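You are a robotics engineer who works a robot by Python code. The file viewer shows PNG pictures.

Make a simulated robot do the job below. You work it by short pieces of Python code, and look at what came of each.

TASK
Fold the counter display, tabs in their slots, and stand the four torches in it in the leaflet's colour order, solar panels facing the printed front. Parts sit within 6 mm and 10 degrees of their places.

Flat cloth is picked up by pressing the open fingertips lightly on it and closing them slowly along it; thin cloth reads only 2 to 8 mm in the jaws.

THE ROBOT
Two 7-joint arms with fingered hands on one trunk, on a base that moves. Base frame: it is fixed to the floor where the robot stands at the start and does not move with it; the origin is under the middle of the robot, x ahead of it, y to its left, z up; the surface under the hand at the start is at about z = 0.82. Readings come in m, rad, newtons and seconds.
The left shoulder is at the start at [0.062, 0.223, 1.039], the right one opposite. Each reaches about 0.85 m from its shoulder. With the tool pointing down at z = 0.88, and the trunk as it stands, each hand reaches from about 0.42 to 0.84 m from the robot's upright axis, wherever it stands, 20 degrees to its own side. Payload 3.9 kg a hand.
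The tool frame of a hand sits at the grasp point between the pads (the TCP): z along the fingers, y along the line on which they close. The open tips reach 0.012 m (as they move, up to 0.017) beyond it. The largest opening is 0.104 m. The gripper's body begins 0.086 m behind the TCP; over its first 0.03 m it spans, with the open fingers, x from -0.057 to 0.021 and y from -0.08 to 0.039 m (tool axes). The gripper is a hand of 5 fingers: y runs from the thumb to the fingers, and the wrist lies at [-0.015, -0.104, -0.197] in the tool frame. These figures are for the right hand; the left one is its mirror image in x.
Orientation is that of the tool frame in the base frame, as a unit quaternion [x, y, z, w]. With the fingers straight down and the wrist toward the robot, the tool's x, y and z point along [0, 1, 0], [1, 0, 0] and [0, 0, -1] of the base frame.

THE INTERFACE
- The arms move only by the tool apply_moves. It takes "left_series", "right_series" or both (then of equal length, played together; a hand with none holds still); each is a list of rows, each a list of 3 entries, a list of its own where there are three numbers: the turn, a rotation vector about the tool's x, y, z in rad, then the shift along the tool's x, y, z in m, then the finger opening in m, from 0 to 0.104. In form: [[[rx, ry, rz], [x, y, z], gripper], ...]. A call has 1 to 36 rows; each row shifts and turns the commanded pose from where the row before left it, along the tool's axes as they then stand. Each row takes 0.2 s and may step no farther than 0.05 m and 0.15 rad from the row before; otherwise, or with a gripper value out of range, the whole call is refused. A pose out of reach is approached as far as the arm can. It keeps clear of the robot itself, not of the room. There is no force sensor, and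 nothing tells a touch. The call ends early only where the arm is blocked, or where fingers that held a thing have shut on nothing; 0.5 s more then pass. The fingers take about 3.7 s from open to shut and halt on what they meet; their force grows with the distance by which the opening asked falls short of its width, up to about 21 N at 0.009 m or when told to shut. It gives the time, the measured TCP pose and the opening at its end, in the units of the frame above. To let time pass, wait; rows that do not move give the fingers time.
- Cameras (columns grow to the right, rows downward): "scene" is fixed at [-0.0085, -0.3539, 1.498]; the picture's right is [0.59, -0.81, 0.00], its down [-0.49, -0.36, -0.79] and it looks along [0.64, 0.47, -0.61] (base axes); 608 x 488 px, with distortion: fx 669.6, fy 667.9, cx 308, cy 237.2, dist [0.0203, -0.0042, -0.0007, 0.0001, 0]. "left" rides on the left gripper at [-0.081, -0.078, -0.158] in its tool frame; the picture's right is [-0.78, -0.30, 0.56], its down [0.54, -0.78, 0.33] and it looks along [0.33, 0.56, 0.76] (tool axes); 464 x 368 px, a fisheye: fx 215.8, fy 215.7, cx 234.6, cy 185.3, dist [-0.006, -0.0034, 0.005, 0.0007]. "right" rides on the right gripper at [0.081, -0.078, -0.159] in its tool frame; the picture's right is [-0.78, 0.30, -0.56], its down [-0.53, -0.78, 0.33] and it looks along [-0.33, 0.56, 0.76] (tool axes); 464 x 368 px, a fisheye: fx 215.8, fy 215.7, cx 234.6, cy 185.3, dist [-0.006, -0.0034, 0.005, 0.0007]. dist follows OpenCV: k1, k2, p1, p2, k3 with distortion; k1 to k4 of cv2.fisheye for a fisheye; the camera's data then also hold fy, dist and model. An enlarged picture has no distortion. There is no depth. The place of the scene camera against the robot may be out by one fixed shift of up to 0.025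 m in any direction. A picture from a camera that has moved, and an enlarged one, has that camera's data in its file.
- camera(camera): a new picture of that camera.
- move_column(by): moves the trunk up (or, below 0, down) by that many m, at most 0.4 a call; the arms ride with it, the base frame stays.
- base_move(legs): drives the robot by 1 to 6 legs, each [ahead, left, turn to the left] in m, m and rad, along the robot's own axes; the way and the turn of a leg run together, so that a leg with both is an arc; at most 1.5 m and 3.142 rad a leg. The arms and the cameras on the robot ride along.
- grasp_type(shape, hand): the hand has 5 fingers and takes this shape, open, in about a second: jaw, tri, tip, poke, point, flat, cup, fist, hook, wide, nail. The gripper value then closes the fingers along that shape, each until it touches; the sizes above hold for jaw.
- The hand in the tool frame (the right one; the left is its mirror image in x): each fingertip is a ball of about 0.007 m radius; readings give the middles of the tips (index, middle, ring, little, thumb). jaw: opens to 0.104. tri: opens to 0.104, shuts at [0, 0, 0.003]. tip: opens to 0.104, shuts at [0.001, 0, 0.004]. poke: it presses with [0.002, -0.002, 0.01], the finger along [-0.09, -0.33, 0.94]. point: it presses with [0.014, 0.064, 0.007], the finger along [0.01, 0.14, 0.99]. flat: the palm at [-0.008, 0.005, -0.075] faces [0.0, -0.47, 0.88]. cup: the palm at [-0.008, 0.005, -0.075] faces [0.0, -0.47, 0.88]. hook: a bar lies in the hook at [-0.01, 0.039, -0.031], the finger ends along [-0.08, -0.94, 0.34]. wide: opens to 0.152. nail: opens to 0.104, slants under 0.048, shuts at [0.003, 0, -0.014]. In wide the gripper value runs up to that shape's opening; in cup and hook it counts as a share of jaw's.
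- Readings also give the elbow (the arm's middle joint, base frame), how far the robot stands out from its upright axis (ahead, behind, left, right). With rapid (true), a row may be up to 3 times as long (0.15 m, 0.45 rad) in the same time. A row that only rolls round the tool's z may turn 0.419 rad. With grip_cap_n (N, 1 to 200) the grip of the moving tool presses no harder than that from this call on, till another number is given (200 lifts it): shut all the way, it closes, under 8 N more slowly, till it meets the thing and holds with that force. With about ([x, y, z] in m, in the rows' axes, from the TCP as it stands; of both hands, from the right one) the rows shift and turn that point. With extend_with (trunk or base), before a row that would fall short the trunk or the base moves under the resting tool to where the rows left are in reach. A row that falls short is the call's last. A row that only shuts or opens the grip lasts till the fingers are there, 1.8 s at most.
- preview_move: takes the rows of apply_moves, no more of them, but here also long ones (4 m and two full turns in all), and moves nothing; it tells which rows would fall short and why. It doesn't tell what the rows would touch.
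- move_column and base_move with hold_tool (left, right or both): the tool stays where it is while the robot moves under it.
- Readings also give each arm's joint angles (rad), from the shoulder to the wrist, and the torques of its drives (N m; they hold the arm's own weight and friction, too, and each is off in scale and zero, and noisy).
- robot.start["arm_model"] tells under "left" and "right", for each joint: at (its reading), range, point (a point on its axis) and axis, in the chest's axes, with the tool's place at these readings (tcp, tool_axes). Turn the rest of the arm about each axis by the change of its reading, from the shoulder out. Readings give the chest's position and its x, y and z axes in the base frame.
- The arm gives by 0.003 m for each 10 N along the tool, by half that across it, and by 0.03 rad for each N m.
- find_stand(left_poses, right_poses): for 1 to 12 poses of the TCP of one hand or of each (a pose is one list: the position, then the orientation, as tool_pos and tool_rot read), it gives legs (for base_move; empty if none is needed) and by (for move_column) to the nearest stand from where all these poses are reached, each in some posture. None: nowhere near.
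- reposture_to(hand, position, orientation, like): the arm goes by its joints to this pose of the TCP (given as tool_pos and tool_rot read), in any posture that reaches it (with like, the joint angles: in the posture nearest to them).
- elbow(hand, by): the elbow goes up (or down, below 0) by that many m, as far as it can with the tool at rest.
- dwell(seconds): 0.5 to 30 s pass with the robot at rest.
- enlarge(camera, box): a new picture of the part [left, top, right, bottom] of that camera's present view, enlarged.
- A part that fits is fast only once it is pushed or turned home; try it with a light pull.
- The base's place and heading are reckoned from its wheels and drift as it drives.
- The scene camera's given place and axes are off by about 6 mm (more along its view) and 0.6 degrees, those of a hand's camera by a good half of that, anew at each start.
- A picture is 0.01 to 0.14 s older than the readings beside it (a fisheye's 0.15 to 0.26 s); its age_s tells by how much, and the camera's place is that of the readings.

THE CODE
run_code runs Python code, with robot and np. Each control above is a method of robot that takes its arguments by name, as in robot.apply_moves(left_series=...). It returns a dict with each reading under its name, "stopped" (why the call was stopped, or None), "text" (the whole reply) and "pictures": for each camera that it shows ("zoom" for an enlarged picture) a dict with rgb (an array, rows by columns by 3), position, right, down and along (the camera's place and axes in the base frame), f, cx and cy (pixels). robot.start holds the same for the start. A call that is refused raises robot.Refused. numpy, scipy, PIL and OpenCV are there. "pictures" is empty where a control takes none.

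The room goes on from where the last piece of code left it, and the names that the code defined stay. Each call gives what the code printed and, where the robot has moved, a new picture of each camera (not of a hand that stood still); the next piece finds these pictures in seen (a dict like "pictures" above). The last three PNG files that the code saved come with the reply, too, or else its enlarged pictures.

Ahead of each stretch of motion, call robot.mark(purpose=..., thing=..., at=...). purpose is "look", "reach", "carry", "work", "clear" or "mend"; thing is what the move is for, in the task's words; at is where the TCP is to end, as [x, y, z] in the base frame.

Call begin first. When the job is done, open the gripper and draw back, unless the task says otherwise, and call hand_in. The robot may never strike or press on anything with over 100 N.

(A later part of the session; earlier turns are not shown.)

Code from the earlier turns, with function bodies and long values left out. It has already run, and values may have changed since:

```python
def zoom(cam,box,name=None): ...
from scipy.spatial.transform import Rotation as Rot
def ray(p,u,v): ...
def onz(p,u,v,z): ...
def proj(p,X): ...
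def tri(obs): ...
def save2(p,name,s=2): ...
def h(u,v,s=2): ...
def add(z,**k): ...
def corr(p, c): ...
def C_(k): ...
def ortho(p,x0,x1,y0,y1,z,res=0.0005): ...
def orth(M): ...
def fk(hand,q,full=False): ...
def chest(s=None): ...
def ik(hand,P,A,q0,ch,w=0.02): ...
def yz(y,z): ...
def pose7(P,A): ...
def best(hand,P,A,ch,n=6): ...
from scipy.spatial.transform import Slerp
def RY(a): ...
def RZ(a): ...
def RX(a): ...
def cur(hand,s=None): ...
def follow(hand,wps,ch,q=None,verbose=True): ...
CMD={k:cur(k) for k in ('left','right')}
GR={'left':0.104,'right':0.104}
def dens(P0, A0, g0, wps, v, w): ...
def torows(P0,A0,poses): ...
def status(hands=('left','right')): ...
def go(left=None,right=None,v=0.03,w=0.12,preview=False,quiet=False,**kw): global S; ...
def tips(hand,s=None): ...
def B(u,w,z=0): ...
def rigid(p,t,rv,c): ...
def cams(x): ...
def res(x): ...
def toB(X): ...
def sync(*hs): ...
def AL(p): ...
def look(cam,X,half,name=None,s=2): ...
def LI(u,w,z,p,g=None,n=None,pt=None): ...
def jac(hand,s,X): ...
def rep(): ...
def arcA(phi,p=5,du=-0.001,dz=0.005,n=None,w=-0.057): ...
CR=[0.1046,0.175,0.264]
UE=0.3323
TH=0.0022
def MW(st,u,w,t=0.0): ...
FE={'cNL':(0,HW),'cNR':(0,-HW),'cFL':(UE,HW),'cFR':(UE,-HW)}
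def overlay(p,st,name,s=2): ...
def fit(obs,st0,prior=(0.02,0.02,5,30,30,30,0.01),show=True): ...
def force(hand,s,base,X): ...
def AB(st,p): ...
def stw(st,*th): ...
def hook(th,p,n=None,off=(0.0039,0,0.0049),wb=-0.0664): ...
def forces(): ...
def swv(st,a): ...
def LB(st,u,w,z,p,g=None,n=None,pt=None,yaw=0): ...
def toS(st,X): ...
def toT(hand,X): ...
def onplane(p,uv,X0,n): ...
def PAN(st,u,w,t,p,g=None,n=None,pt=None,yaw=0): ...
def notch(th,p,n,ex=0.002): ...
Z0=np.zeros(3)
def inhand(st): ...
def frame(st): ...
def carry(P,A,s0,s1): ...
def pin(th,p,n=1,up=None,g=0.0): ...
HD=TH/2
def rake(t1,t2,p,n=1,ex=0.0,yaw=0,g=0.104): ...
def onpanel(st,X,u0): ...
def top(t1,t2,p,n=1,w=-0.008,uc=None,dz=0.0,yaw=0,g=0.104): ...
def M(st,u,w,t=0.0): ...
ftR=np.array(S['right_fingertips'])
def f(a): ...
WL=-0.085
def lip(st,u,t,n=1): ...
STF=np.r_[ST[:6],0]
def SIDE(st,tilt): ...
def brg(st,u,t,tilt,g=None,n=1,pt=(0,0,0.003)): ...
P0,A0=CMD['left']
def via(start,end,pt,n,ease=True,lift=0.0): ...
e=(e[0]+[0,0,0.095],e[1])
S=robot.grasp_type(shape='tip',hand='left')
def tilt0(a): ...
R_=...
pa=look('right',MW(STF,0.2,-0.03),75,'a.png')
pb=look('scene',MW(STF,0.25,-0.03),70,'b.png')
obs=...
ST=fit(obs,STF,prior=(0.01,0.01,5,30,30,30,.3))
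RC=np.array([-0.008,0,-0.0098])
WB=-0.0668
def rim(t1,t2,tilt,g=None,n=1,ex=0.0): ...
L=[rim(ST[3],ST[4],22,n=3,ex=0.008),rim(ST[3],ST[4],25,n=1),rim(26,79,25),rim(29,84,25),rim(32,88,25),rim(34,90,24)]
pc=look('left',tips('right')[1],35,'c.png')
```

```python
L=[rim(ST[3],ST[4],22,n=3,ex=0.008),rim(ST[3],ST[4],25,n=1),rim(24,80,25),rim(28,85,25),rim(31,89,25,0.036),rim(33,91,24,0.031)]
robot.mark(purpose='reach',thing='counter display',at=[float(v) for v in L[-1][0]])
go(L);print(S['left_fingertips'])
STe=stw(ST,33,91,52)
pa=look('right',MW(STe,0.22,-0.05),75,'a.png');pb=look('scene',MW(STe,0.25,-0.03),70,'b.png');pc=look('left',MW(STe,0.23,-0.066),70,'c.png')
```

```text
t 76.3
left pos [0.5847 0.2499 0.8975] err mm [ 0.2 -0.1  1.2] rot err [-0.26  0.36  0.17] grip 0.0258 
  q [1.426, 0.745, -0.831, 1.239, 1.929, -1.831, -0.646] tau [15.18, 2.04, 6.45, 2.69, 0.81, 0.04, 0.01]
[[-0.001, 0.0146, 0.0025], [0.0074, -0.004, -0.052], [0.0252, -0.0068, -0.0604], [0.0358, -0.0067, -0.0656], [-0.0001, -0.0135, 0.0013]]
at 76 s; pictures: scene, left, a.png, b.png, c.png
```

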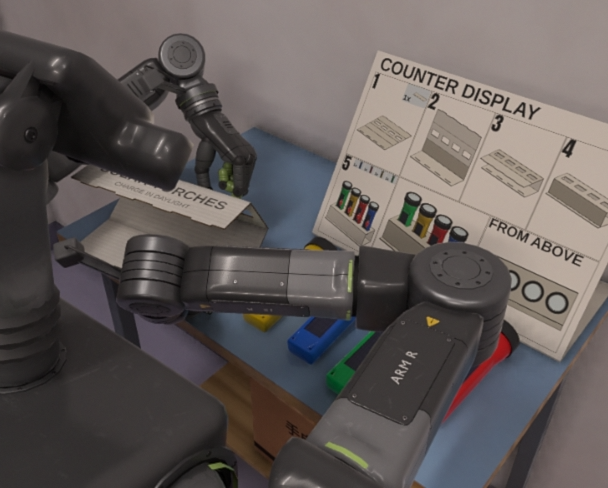

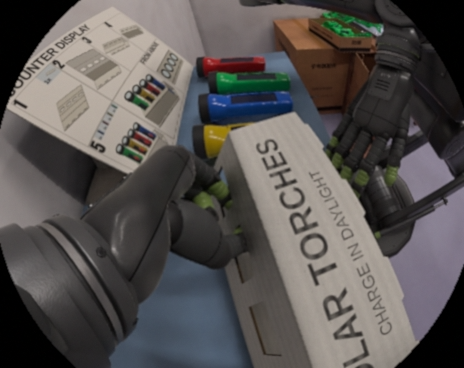

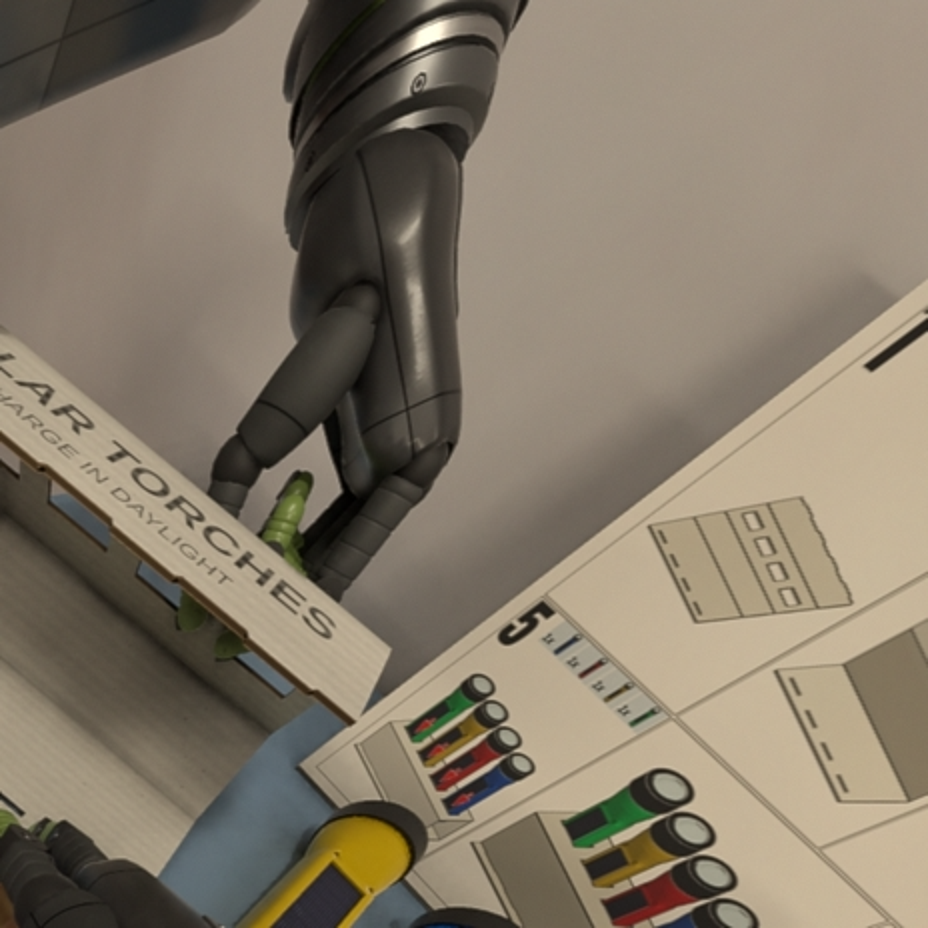

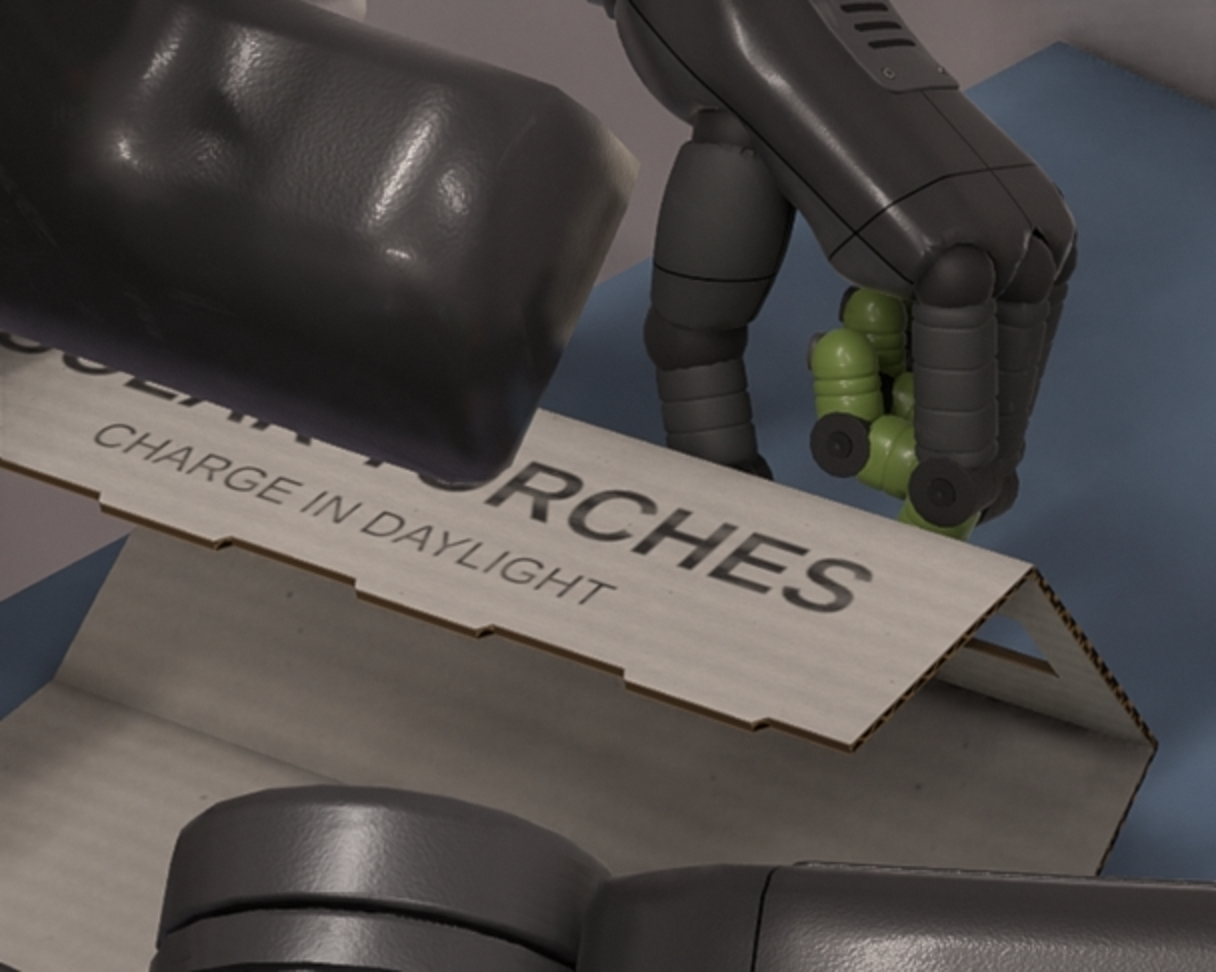

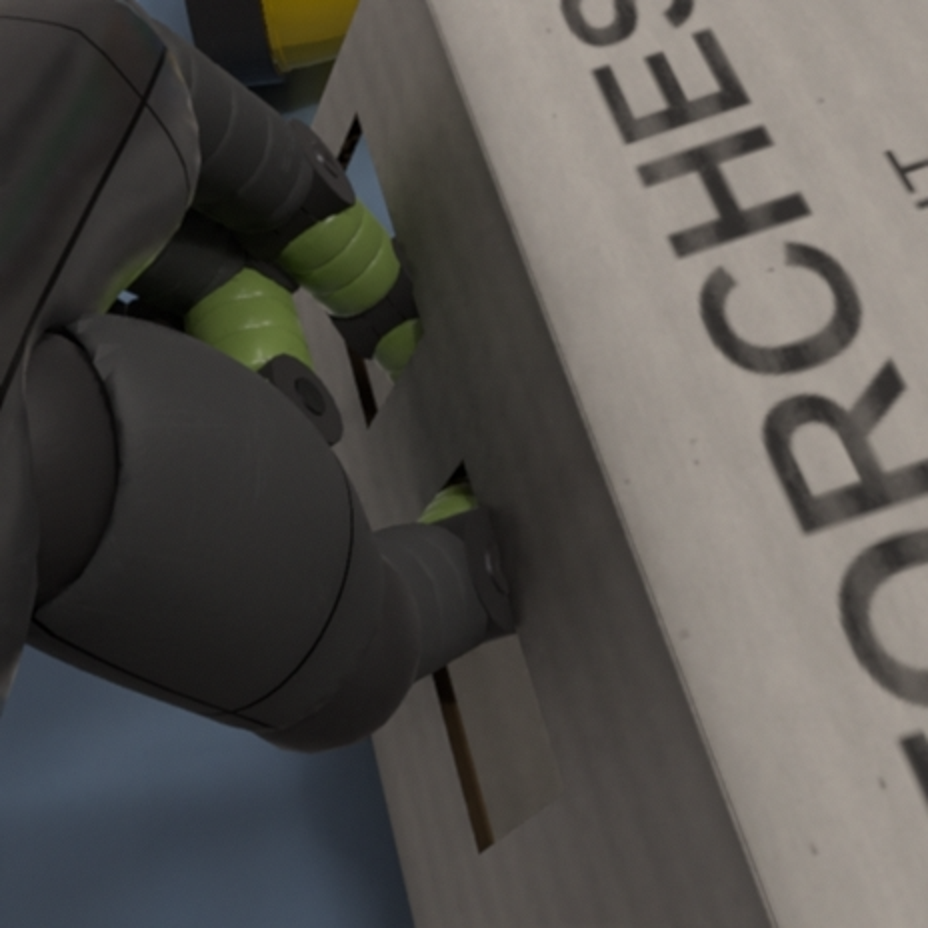

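```python
import inspect
X=MW(STe,0.22,WB)
zs=look('scene',MW(STe,0.2,0),130,'s.png')
zl=look('left',X,110,'l.png')
zr=look('right',MW(STe,0.2,0),130,'r.png')
print(zs['rgb'].shape, zl['rgb'].shape)
print(RC, WB, WL)
print(tips('left'), tips('right'))
```

```text
(486, 608, 3) (464, 464, 3)
[-0.008   0.     -0.0098] -0.0668 -0.085
[[0.5858 0.2352 0.8957]
 [0.6115 0.2597 0.9418]
 [0.6302 0.2664 0.9421]
 [0.6418 0.2687 0.9424]
 [0.5814 0.263  0.8963]] [[0.4451 0.2244 0.8414]
 [0.4608 0.2091 0.827 ]
 [0.4637 0.1866 0.8261]
 [0.4564 0.1545 0.8381]
 [0.4049 0.2281 0.8766]]
at 76 s; pictures: s.png, l.png, r.png
```

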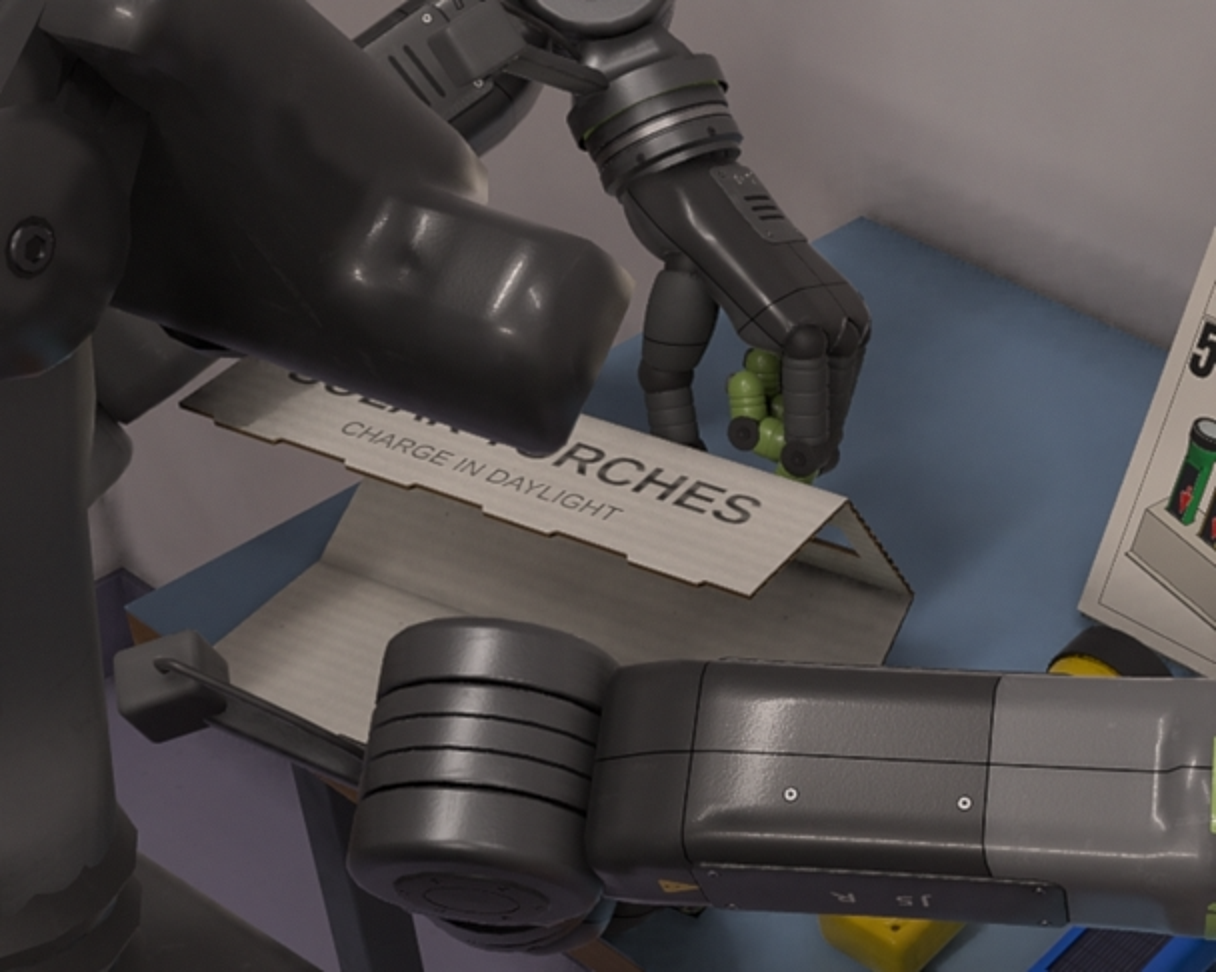

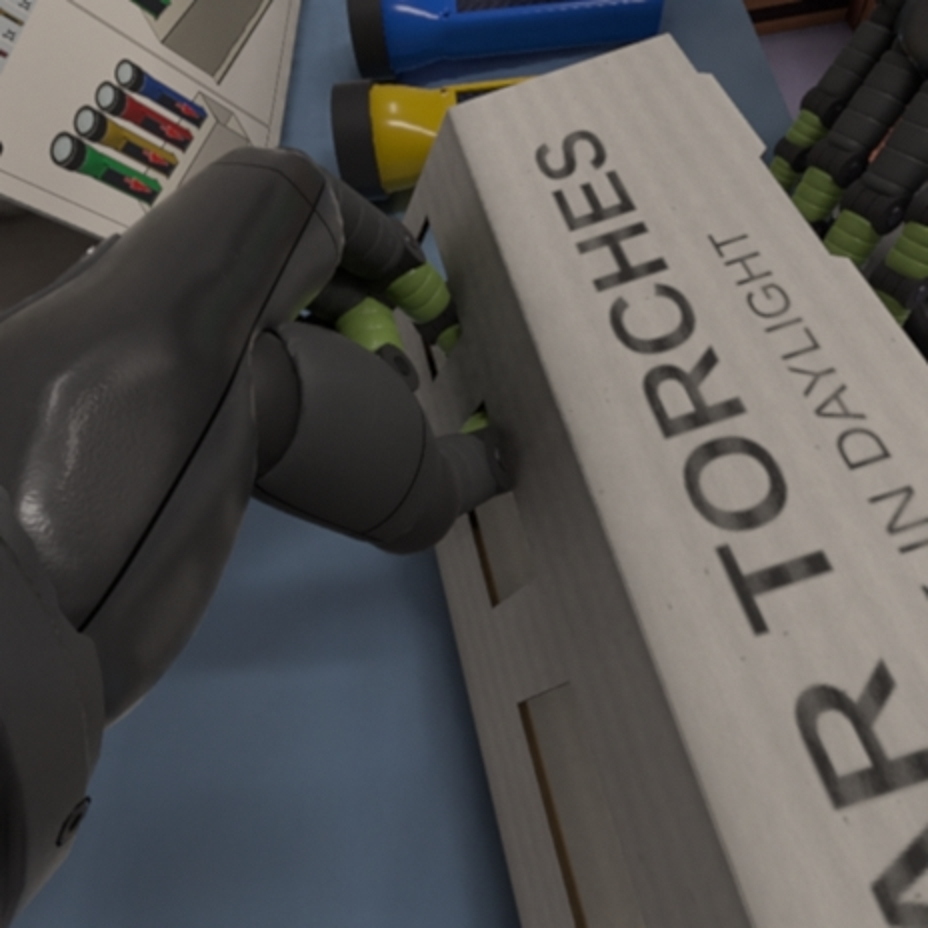

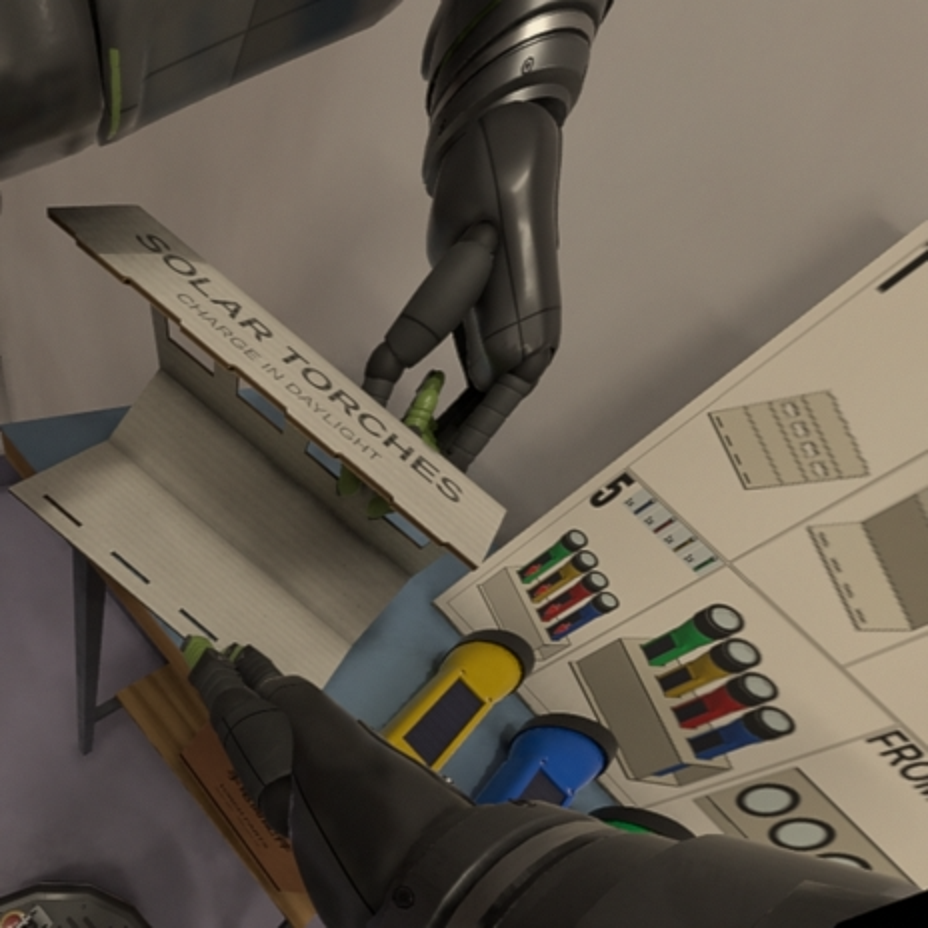

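```python
robot.mark(purpose='work',thing='counter display',at=[float(v) for v in CMD['left'][0]])
r=go([(None,None,0.008,1)])
print(tips('left'))
zs=look('scene',MW(STe,0.2,0),130,'s.png')
zl=look('left',MW(STe,0.22,WB),110,'l.png')
zr=look('right',MW(STe,0.15,0),75,'r.png')
```

```text
t 77.0
left pos [0.5846 0.2499 0.8974] err mm [ 0.1 -0.1  1.1] rot err [-0.17  0.37  0.03] grip 0.0187 
  q [1.426, 0.745, -0.831, 1.241, 1.929, -1.831, -0.646] tau [14.9, 2.69, 6.66, 2.52, 0.79, 0.21, 0.03]
[[0.5849 0.2378 0.8955]
 [0.6147 0.259  0.9471]
 [0.6308 0.2644 0.9458]
 [0.6449 0.2686 0.9458]
 [0.5816 0.2615 0.8959]]
at 77 s; pictures: scene, left, s.png, l.png, r.png
```

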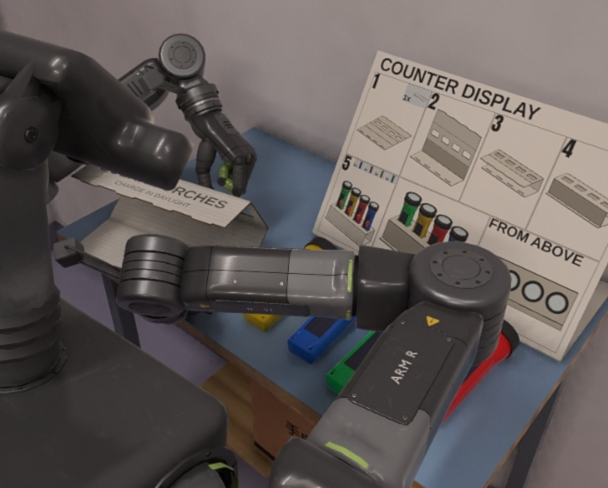

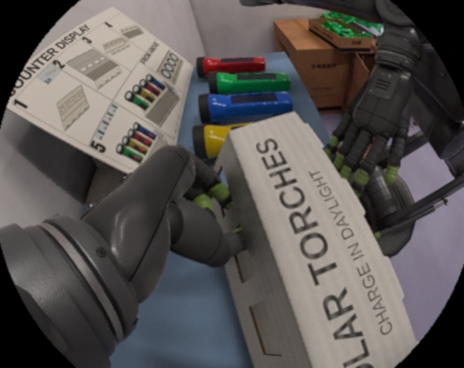

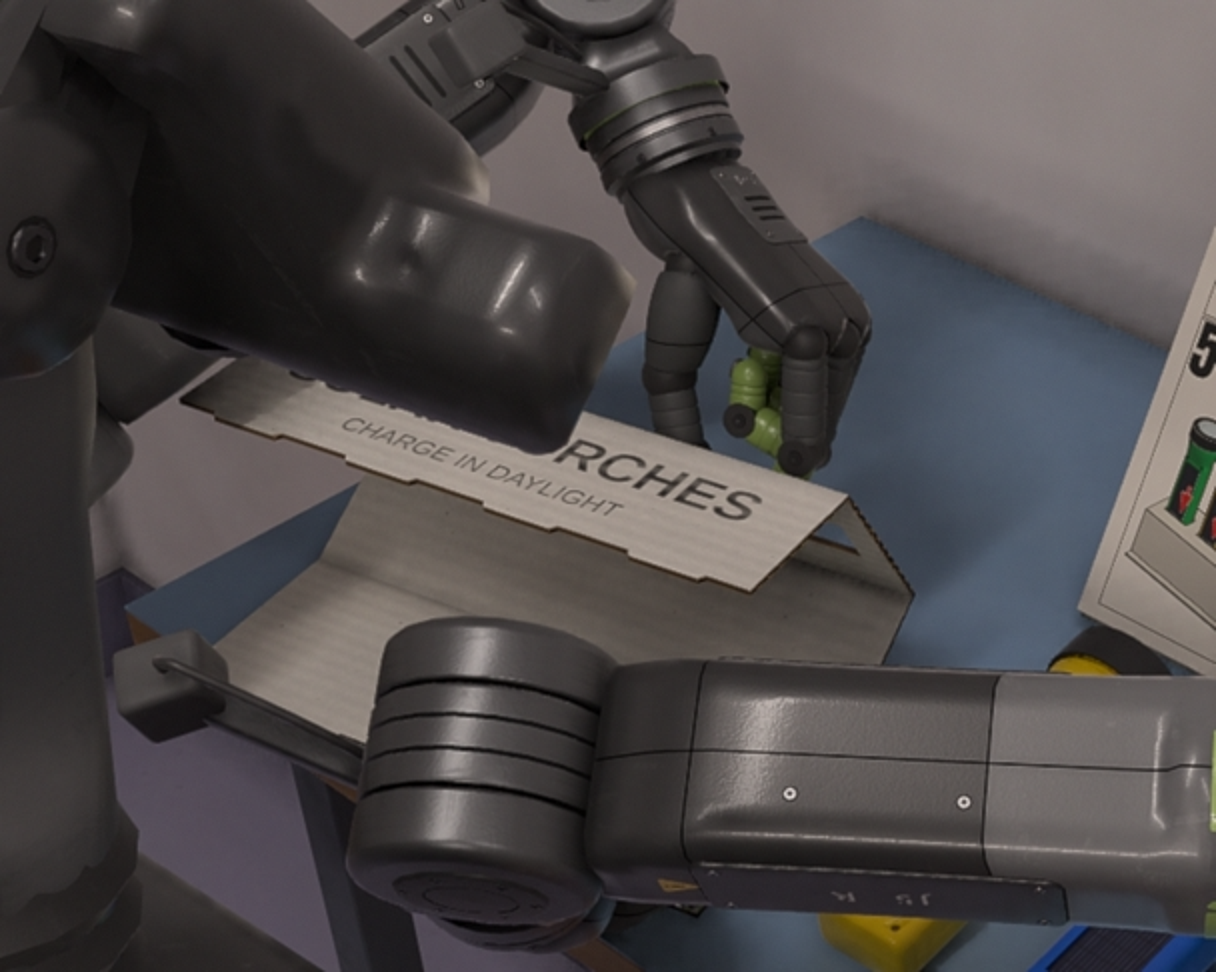

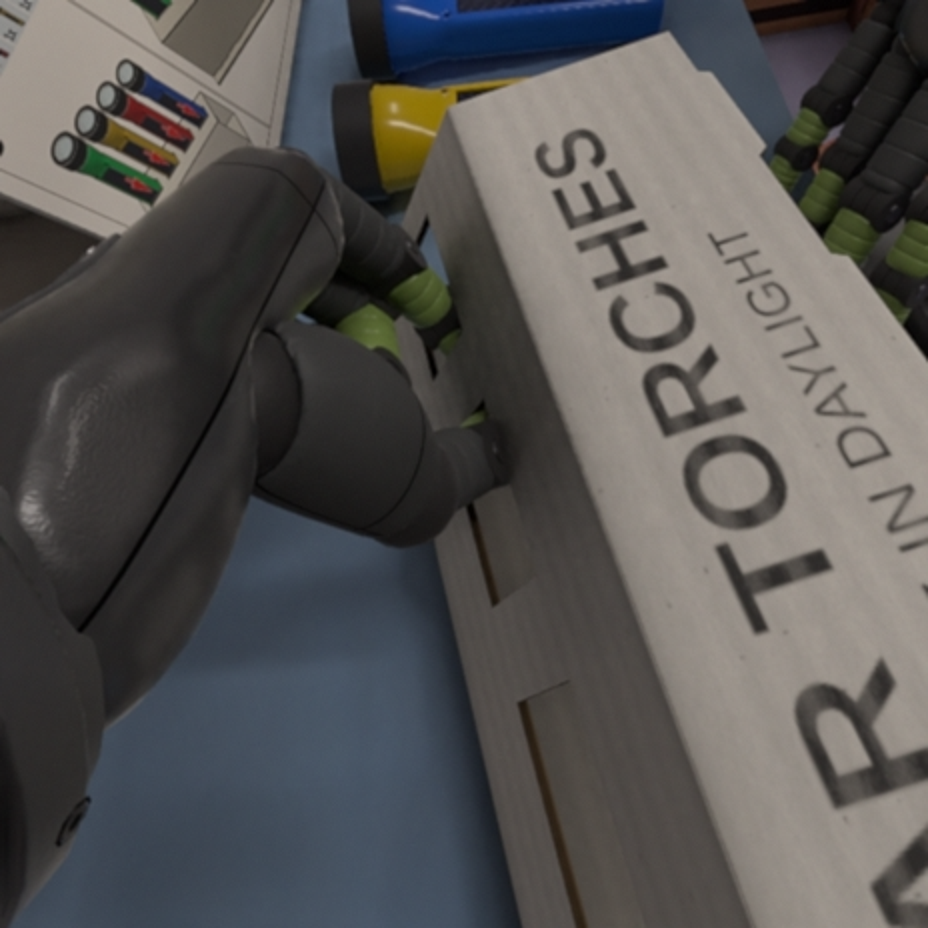

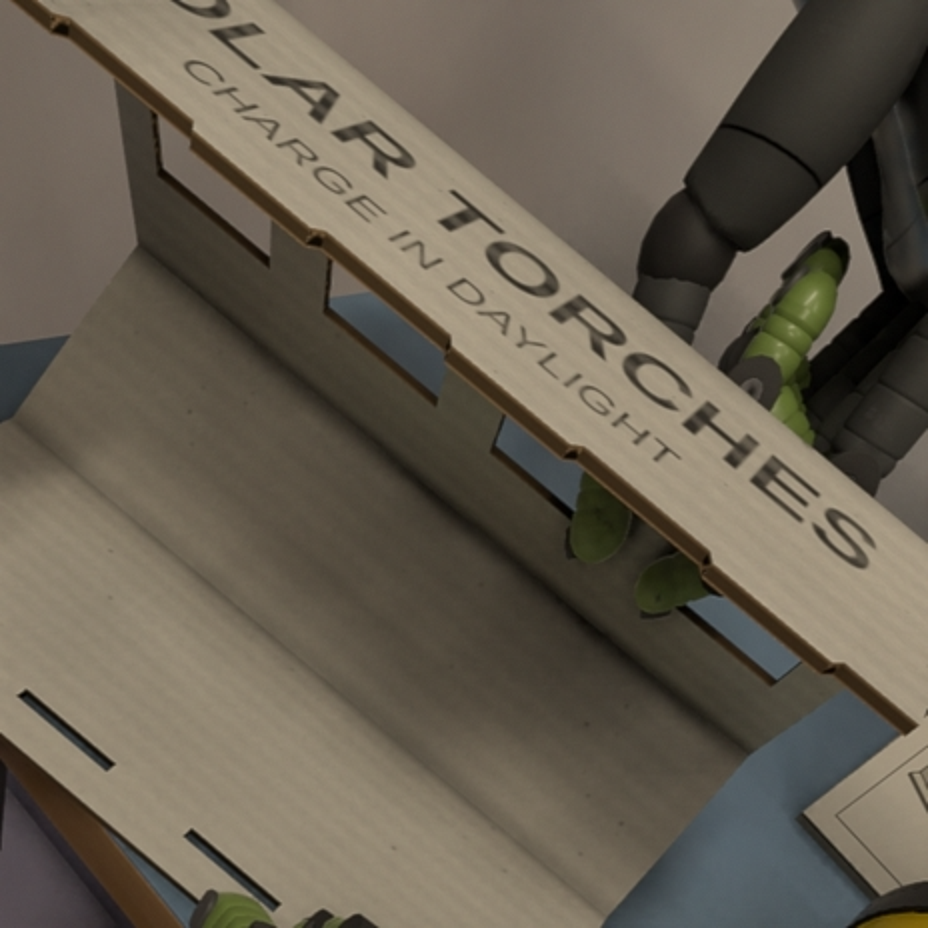

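```python
obs=[(zs,{'cFLo':(181,402),'cFRo':(752,590),'k3Ro':(846,495),'k2Ro':(914,595)}),
(zr,{'k2L':(139,246),'k1L':(14,421),'k2R':(749,757),'s1NL':(18,694),'s1FL':(27,689),'s1FR':(115,763),'s1NR':(108,771),'h1NL':(159,174),'h1NR':(270,268),'h2NL':(326,312),'h2NR':(437,406),'h3NL':(492,451),'h4NR':(775,685)}),
(zl,{'k3Ro':(450,107),'cFRo':(667,32)})]
STg=fit(obs,STe,prior=(0.002,0.002,1,30,30,30,0.01))
overlay(zr,STg,'r.png');overlay(zs,STg,'s.png')
print('rim in tool',toT('left',MW(STg,0.2342,WB,TH)),'back rim',toT('left',MW(STg,0.2058,WB,TH)))
for th in [(33,91,52),(40,105,52),(42,118,52),(44,127,52),(45,133,52),(60,120,60),(75,105,75),(90,90,90)]:
    s=np.r_[0,0,0,th,0]
    print(th,'k2',M(s,CR[1],0)[[0,2]],'rim',M(s,0.2342,0,TH)[[0,2]],'k3',M(s,CR[2],0)[[0,2]],'tab',M(s,UE+0.0032,0,TH/2)[[0,2]])
print([ (k,FE[k]) for k in FE if k.startswith('s')])
print(HD)
```

```text
state [-0.0101 -0.0259 17.5911 73.6743 46.7683 60.1885  0.0026] +- [0.0008 0.0007 0.1344 0.5705 0.7628 0.7002 0.01  ] res mm [15.8  8.7  7.9  6.1  8.5 29.9 13.5 15.8 16.9 20.6 20.4  6.8  6.4  7.3 10.3 11.1 11.8  1.1  3.9]
rim in tool [-0.0293  0.0129 -0.0331] back rim [-0.0061  0.012  -0.0168]
(33, 91, 52) k2 [0.163  0.0382] rim [0.1315 0.0869] k3 [0.113  0.1104] tab [0.0425 0.116 ]
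(40, 105, 52) k2 [0.1578 0.045 ] rim [0.1107 0.079 ] k3 [0.085  0.0943] tab [0.0172 0.0743]
(42, 118, 52) k2 [0.1562 0.0468] rim [0.1017 0.0673] k3 [0.0729 0.0754] tab [0.0126 0.0386]
(44, 127, 52) k2 [0.1545 0.0486] rim [0.0969 0.0582] k3 [0.0672 0.0606] tab [0.015 0.013]
(45, 133, 52) k2 [0.1536 0.0495] rim [0.0953 0.0518] k3 [0.0654 0.0507] tab [ 0.0195 -0.003 ]
(60, 120, 60) k2 [0.1388 0.0604] rim [0.0806 0.061 ] k3 [0.0508 0.0588] tab [ 0.015  -0.0021]
(75, 105, 75) k2 [0.1218 0.0672] rim [0.0636 0.068 ] k3 [0.0338 0.0658] tab [ 0.0153 -0.0022]
(90, 90, 90) k2 [0.1035 0.0693] rim [0.0454 0.0704] k3 [0.0156 0.0682] tab [ 0.0156 -0.0022]
[('s1NL', (0.014, 0.1166)), ('s1NR', (0.014, 0.0808)), ('s1FL', (0.0182, 0.1166)), ('s1FR', (0.0182, 0.0808)), ('s2NL', (0.014, 0.0509)), ('s2NR', (0.014, 0.015100000000000002)), ('s2FL', (0.0182, 0.0509)), ('s2FR', (0.0182, 0.015100000000000002)), ('s3NL', (0.014, -0.014900000000000004)), ('s3NR', (0.014, -0.0507)), ('s3FL', (0.0182, -0.014900000000000004)), ('s3FR', (0.0182, -0.0507)), ('s4NL', (0.014, -0.0807)), ('s4NR', (0.014, -0.11649999999999999)), ('s4FL', (0.0182, -0.0807)), ('s4FR', (0.0182, -0.11649999999999999))]
0.0011
at 77 s; pictures: r.png, s.png
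```

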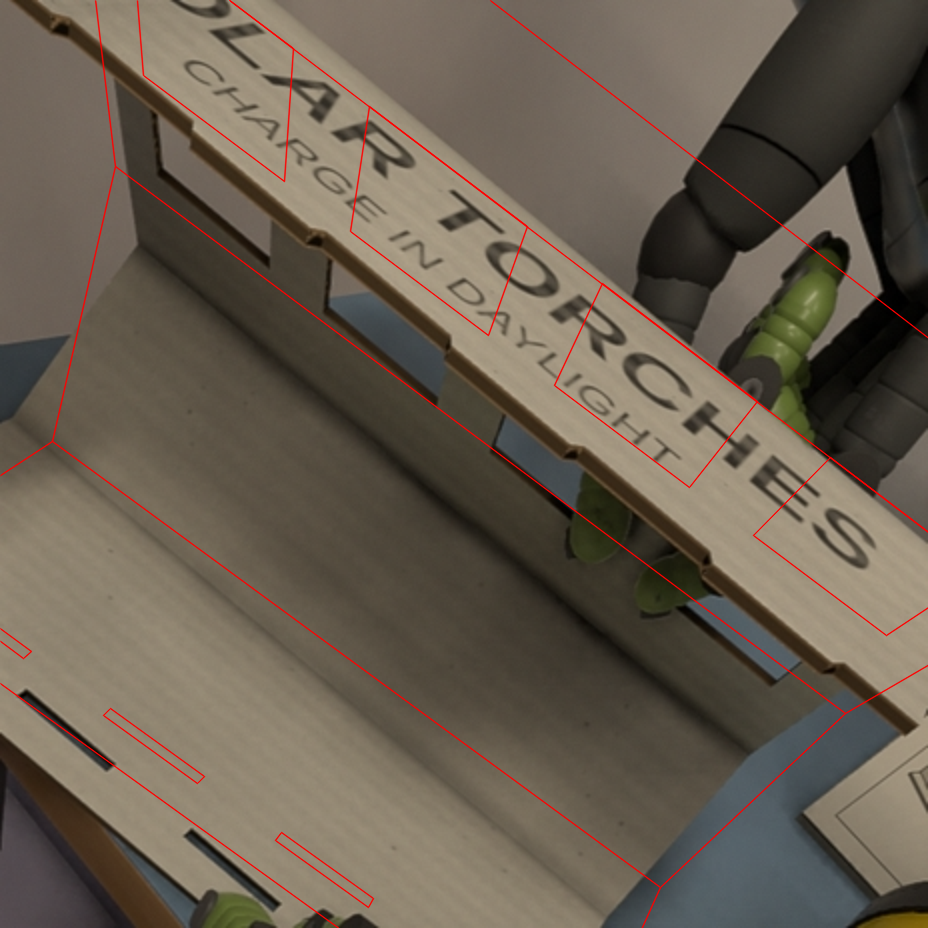

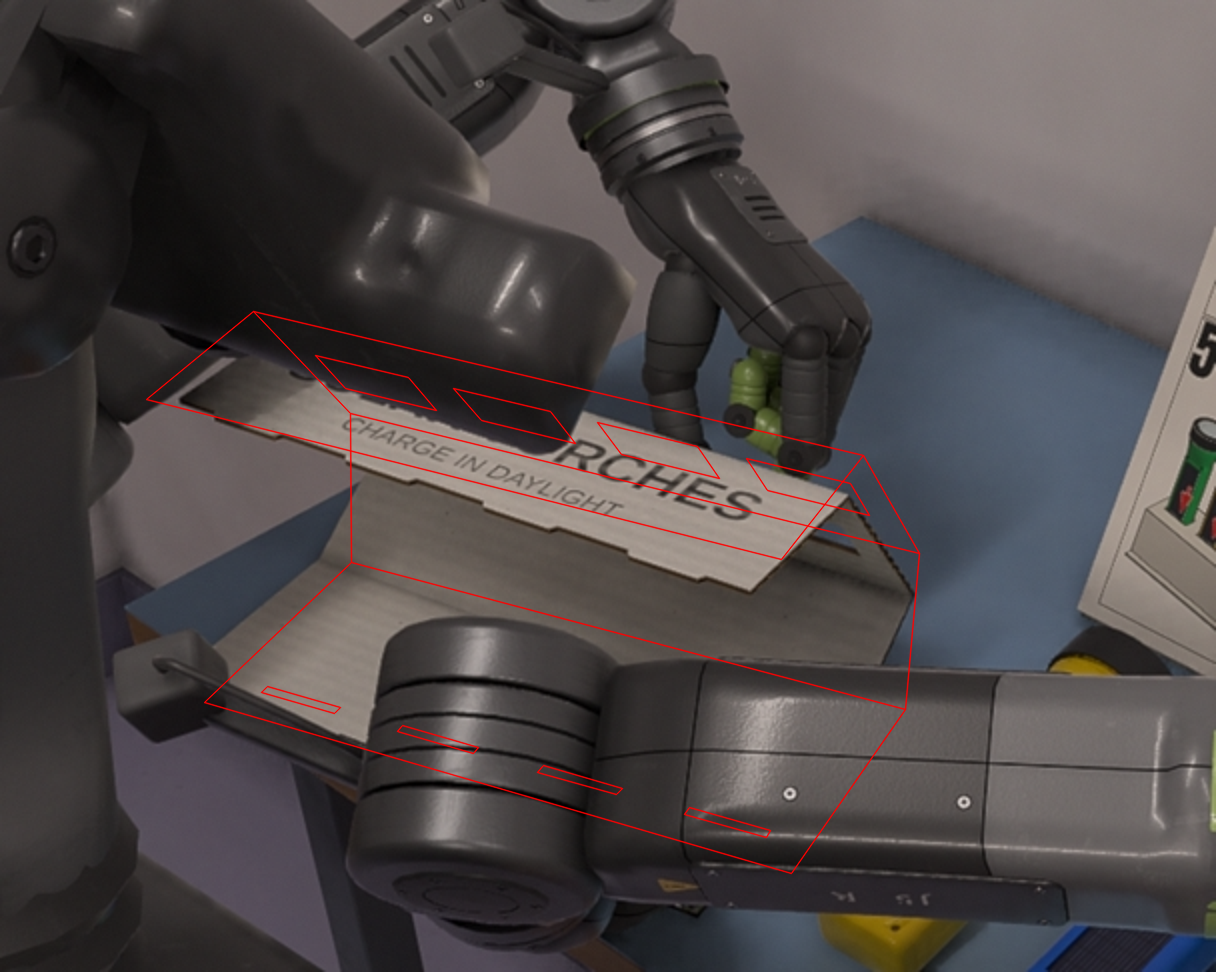

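```python
obs=[(zs,{'cFLo':(181,402),'cFRo':(752,590),'k3Ro':(846,495),'k2Ro':(914,595)}),
(zr,{'k2L':(139,246),'k1L':(14,421),'k2R':(749,757),'s2NL':(18,694),'s2FL':(27,689),'s2FR':(115,763),'s2NR':(108,771),'h1NL':(159,174),'h1NR':(270,268),'h2NL':(326,312),'h2NR':(437,406),'h3NL':(492,451),'h4NR':(775,685)}),
(zl,{'k3Ro':(450,107),'cFRo':(667,32)})]
STg=fit(obs,STe,prior=(0.002,0.002,1,30,30,30,0.01))
overlay(zr,STg,'r.png');overlay(zs,STg,'s.png')
print('rim in tool',toT('left',MW(STg,0.2342,WB,TH)),'back rim',toT('left',MW(STg,0.2058,WB,TH)))
```

```text
state [-0.0357 -0.0105 12.0055 33.185  86.6251 60.5266  0.0005] +- [0.0008 0.0007 0.1308 0.5374 0.5697 0.6593 0.01  ] res mm [0.7 1.  1.4 0.6 0.8 0.7 0.7 0.  0.3 0.7 0.2 0.2 0.2 0.5 0.1 0.3 0.8 1.3 1. ]
rim in tool [-0.0062  0.0025 -0.012 ] back rim [0.0168 0.003  0.0046]
at 77 s; pictures: r.png, s.png
```

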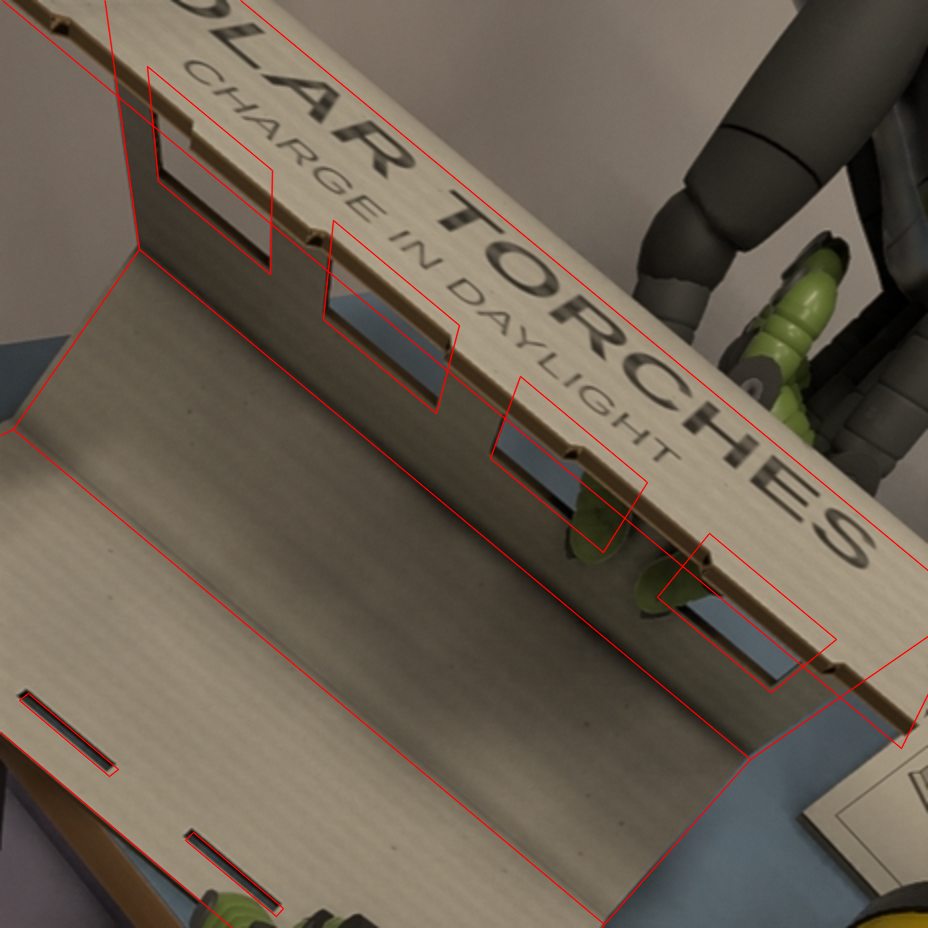

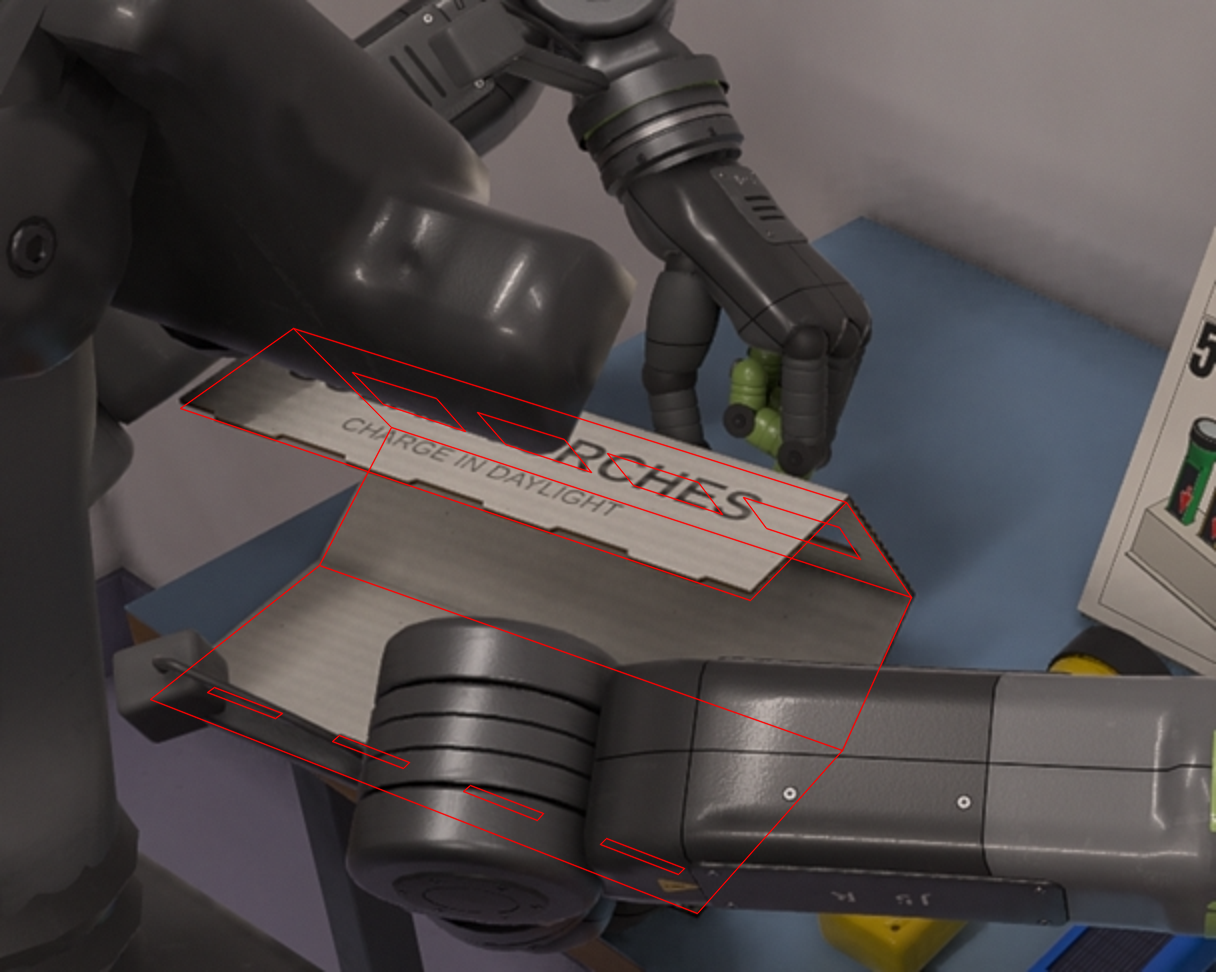

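```python
ST=STg.copy()
UP=0.2255
P0,A0=CMD['left']
PC=A0.T@(MW(ST,UP,WB,TH/2)-P0);print('pinch point in cmd tool',PC)
AL0=A0.copy();Rb=frame(ST)[0]
def ALt(tilt,st=None):
    Rs=Rb if st is None else frame(st)[0]
    return Rs@RY(tilt-24)@Rb.T@AL0
def pin(t1,t2,tilt,n=1,dz=0.0,du=0.0,st=None):
    s=stw(ST if st is None else st,t1,t2,60);A=ALt(tilt,s)
    return (MW(s,UP,WB,TH/2)-A@PC+frame(s)[0]@np.array([du,0,dz]),A,None,n)
print(pin(ST[3],ST[4],24)[0]-P0)
path=[(35,92,21),(37.5,99,17),(40,106,12),(42.5,112,7),(45,117,3),(47,120.5,0),(48,122.5,-2)]
for t1,t2,tl in path+[(50,127,-5),(55,124,-7)]:
    print((t1,t2),[M(np.r_[0,0,0,t1,t2,t3,0],UE+0.0032,0,TH/2)[[0,2]] for t3 in (52,56,60)])
follow('left',[(str(p),*pin(*p)[:2]) for p in path+[(55,125,-7),(70,110,-10),(90,90,-10),(110,70,-10),(135,45,-10)]],chest())
go([pin(*p) for p in path],preview=True)
print(np.round([toS(ST,x) for x in tips('right')],4))
```

```text
pinch point in cmd tool [-0.0002  0.0028 -0.0071]
[ 0.  0. -0.]
(35, 92) [array([0.0372, 0.1116]), array([0.0373, 0.1066]), array([0.0377, 0.1016])]
(37.5, 99) [array([0.0252, 0.0925]), array([0.0261, 0.0875]), array([0.0273, 0.0827])]
(40, 106) [array([0.0167, 0.0718]), array([0.0185, 0.0671]), array([0.0205, 0.0626])]
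(42.5, 112) [array([0.0122, 0.0529]), array([0.0146, 0.0485]), array([0.0172, 0.0443])]
(45, 117) [array([0.0105, 0.0362]), array([0.0134, 0.0322]), array([0.0166, 0.0283])]
(47, 120.5) [array([0.0106, 0.0242]), array([0.0139, 0.0204]), array([0.0174, 0.0169])]
(48, 122.5) [array([0.0112, 0.0176]), array([0.0147, 0.014 ]), array([0.0184, 0.0107])]
(50, 127) [array([0.0141, 0.0035]), array([0.0179, 0.0004]), array([ 0.022 , -0.0025])]
(55, 124) [array([0.011 , 0.0026]), array([ 0.015 , -0.0004]), array([ 0.0192, -0.0032])]
   (35, 92, 21) [ 1.4   0.77 -0.82  1.28  1.91 -1.8  -0.68] 0.0 0.0 [0.37 0.44 0.97]
   (37.5, 99, 17) [ 1.37  0.82 -0.8   1.39  1.9  -1.74 -0.68] 0.0 0.0 [0.35 0.46 0.96]
   (40, 106, 12) [ 1.33  0.87 -0.78  1.51  1.87 -1.67 -0.68] 0.0 0.0 [0.34 0.47 0.96]
   (42.5, 112, 7) [ 1.29  0.92 -0.76  1.61  1.84 -1.59 -0.69] 0.0 0.0 [0.32 0.48 0.96]
   (45, 117, 3) [ 1.25  0.96 -0.75  1.69  1.81 -1.53 -0.7 ] 0.0 0.0 [0.31 0.49 0.96]
   (47, 120.5, 0) [ 1.22  0.99 -0.74  1.75  1.79 -1.49 -0.71] 0.0 0.0 [0.3  0.49 0.96]
   (48, 122.5, -2) [ 1.21  1.01 -0.73  1.78  1.77 -1.45 -0.71] 0.0 0.0 [0.3  0.5  0.96]
   (55, 125, -7) [ 1.16  1.07 -0.71  1.88  1.74 -1.37 -0.72] 0.0 0.0 [0.28 0.51 0.96]
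   (70, 110, -10) [ 1.14  1.12 -0.69  1.99  1.73 -1.33 -0.69] 0.0 0.0 [0.27 0.52 0.96]
   (90, 90, -10) [ 1.11  1.18 -0.67  2.08  1.75 -1.3  -0.64] 0.0 0.0 [0.25 0.52 0.97]
   (110, 70, -10) [ 1.07  1.25 -0.65  2.17  1.76 -1.25 -0.61] 0.0 0.0 [0.23 0.53 0.98]
   (135, 45, -10) [ 0.99  1.33 -0.66  2.27  1.76 -1.15 -0.6 ] 0.0 0.0 [0.21 0.54 0.99]
7 rows; every row is in reach
left fingertips at the last pose, as now bent (base frame): [[0.553, 0.233, 0.871], [0.557, 0.25, 0.932], [0.573, 0.255, 0.939], [0.584, 0.258, 0.945], [0.549, 0.255, 0.873]]
[[-0.0063 -0.0665  0.0204]
 [ 0.0067 -0.0843  0.006 ]
 [ 0.0033 -0.1076  0.0057]
 [-0.0067 -0.1374  0.0171]
 [-0.0455 -0.0563  0.0556]]
at 77 s; pictures: scene
```

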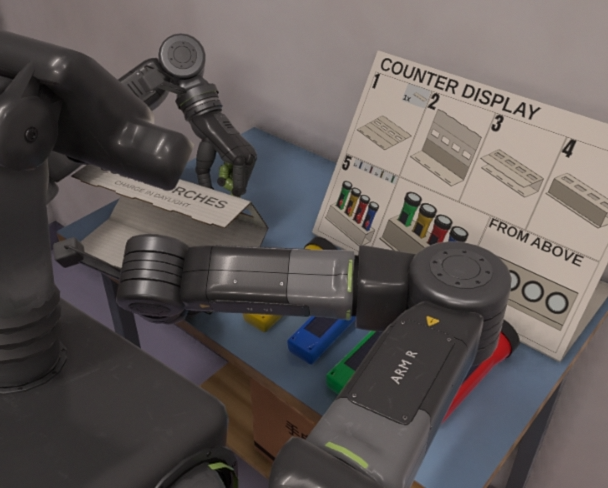

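```python
path=[(34.5,90.5,22),(36.5,96.5,18.5),(38.5,103,14),(40.5,109.5,9),(42,115,5),(43,119,2),(43.5,121.5,0)]
robot.mark(purpose='work',thing='counter display',at=[float(v) for v in pin(*path[-1])[0]])
r=go([pin(*p) for p in path])
STe=stw(ST,43.5,121.5,59)
zs=look('scene',MW(STe,0.2,0),130,'s.png')
zl=look('left',MW(STe,0.3,-0.03),120,'l.png')
zr=look('right',MW(STe,0.3,-0.02),90,'r.png')
```

```text
t 78.9
left pos [0.5567 0.244  0.8761] err mm [ 0.4 -1.4  1.2] rot err [-0.08  0.41  0.16] grip 0.0119 
  q [1.232, 0.983, -0.728, 1.772, 1.78, -1.499, -0.672] tau [10.43, 3.92, 6.6, 2.12, 0.86, 0.15, 0.07]
at 79 s; pictures: scene, left, s.png, l.png, r.png
```

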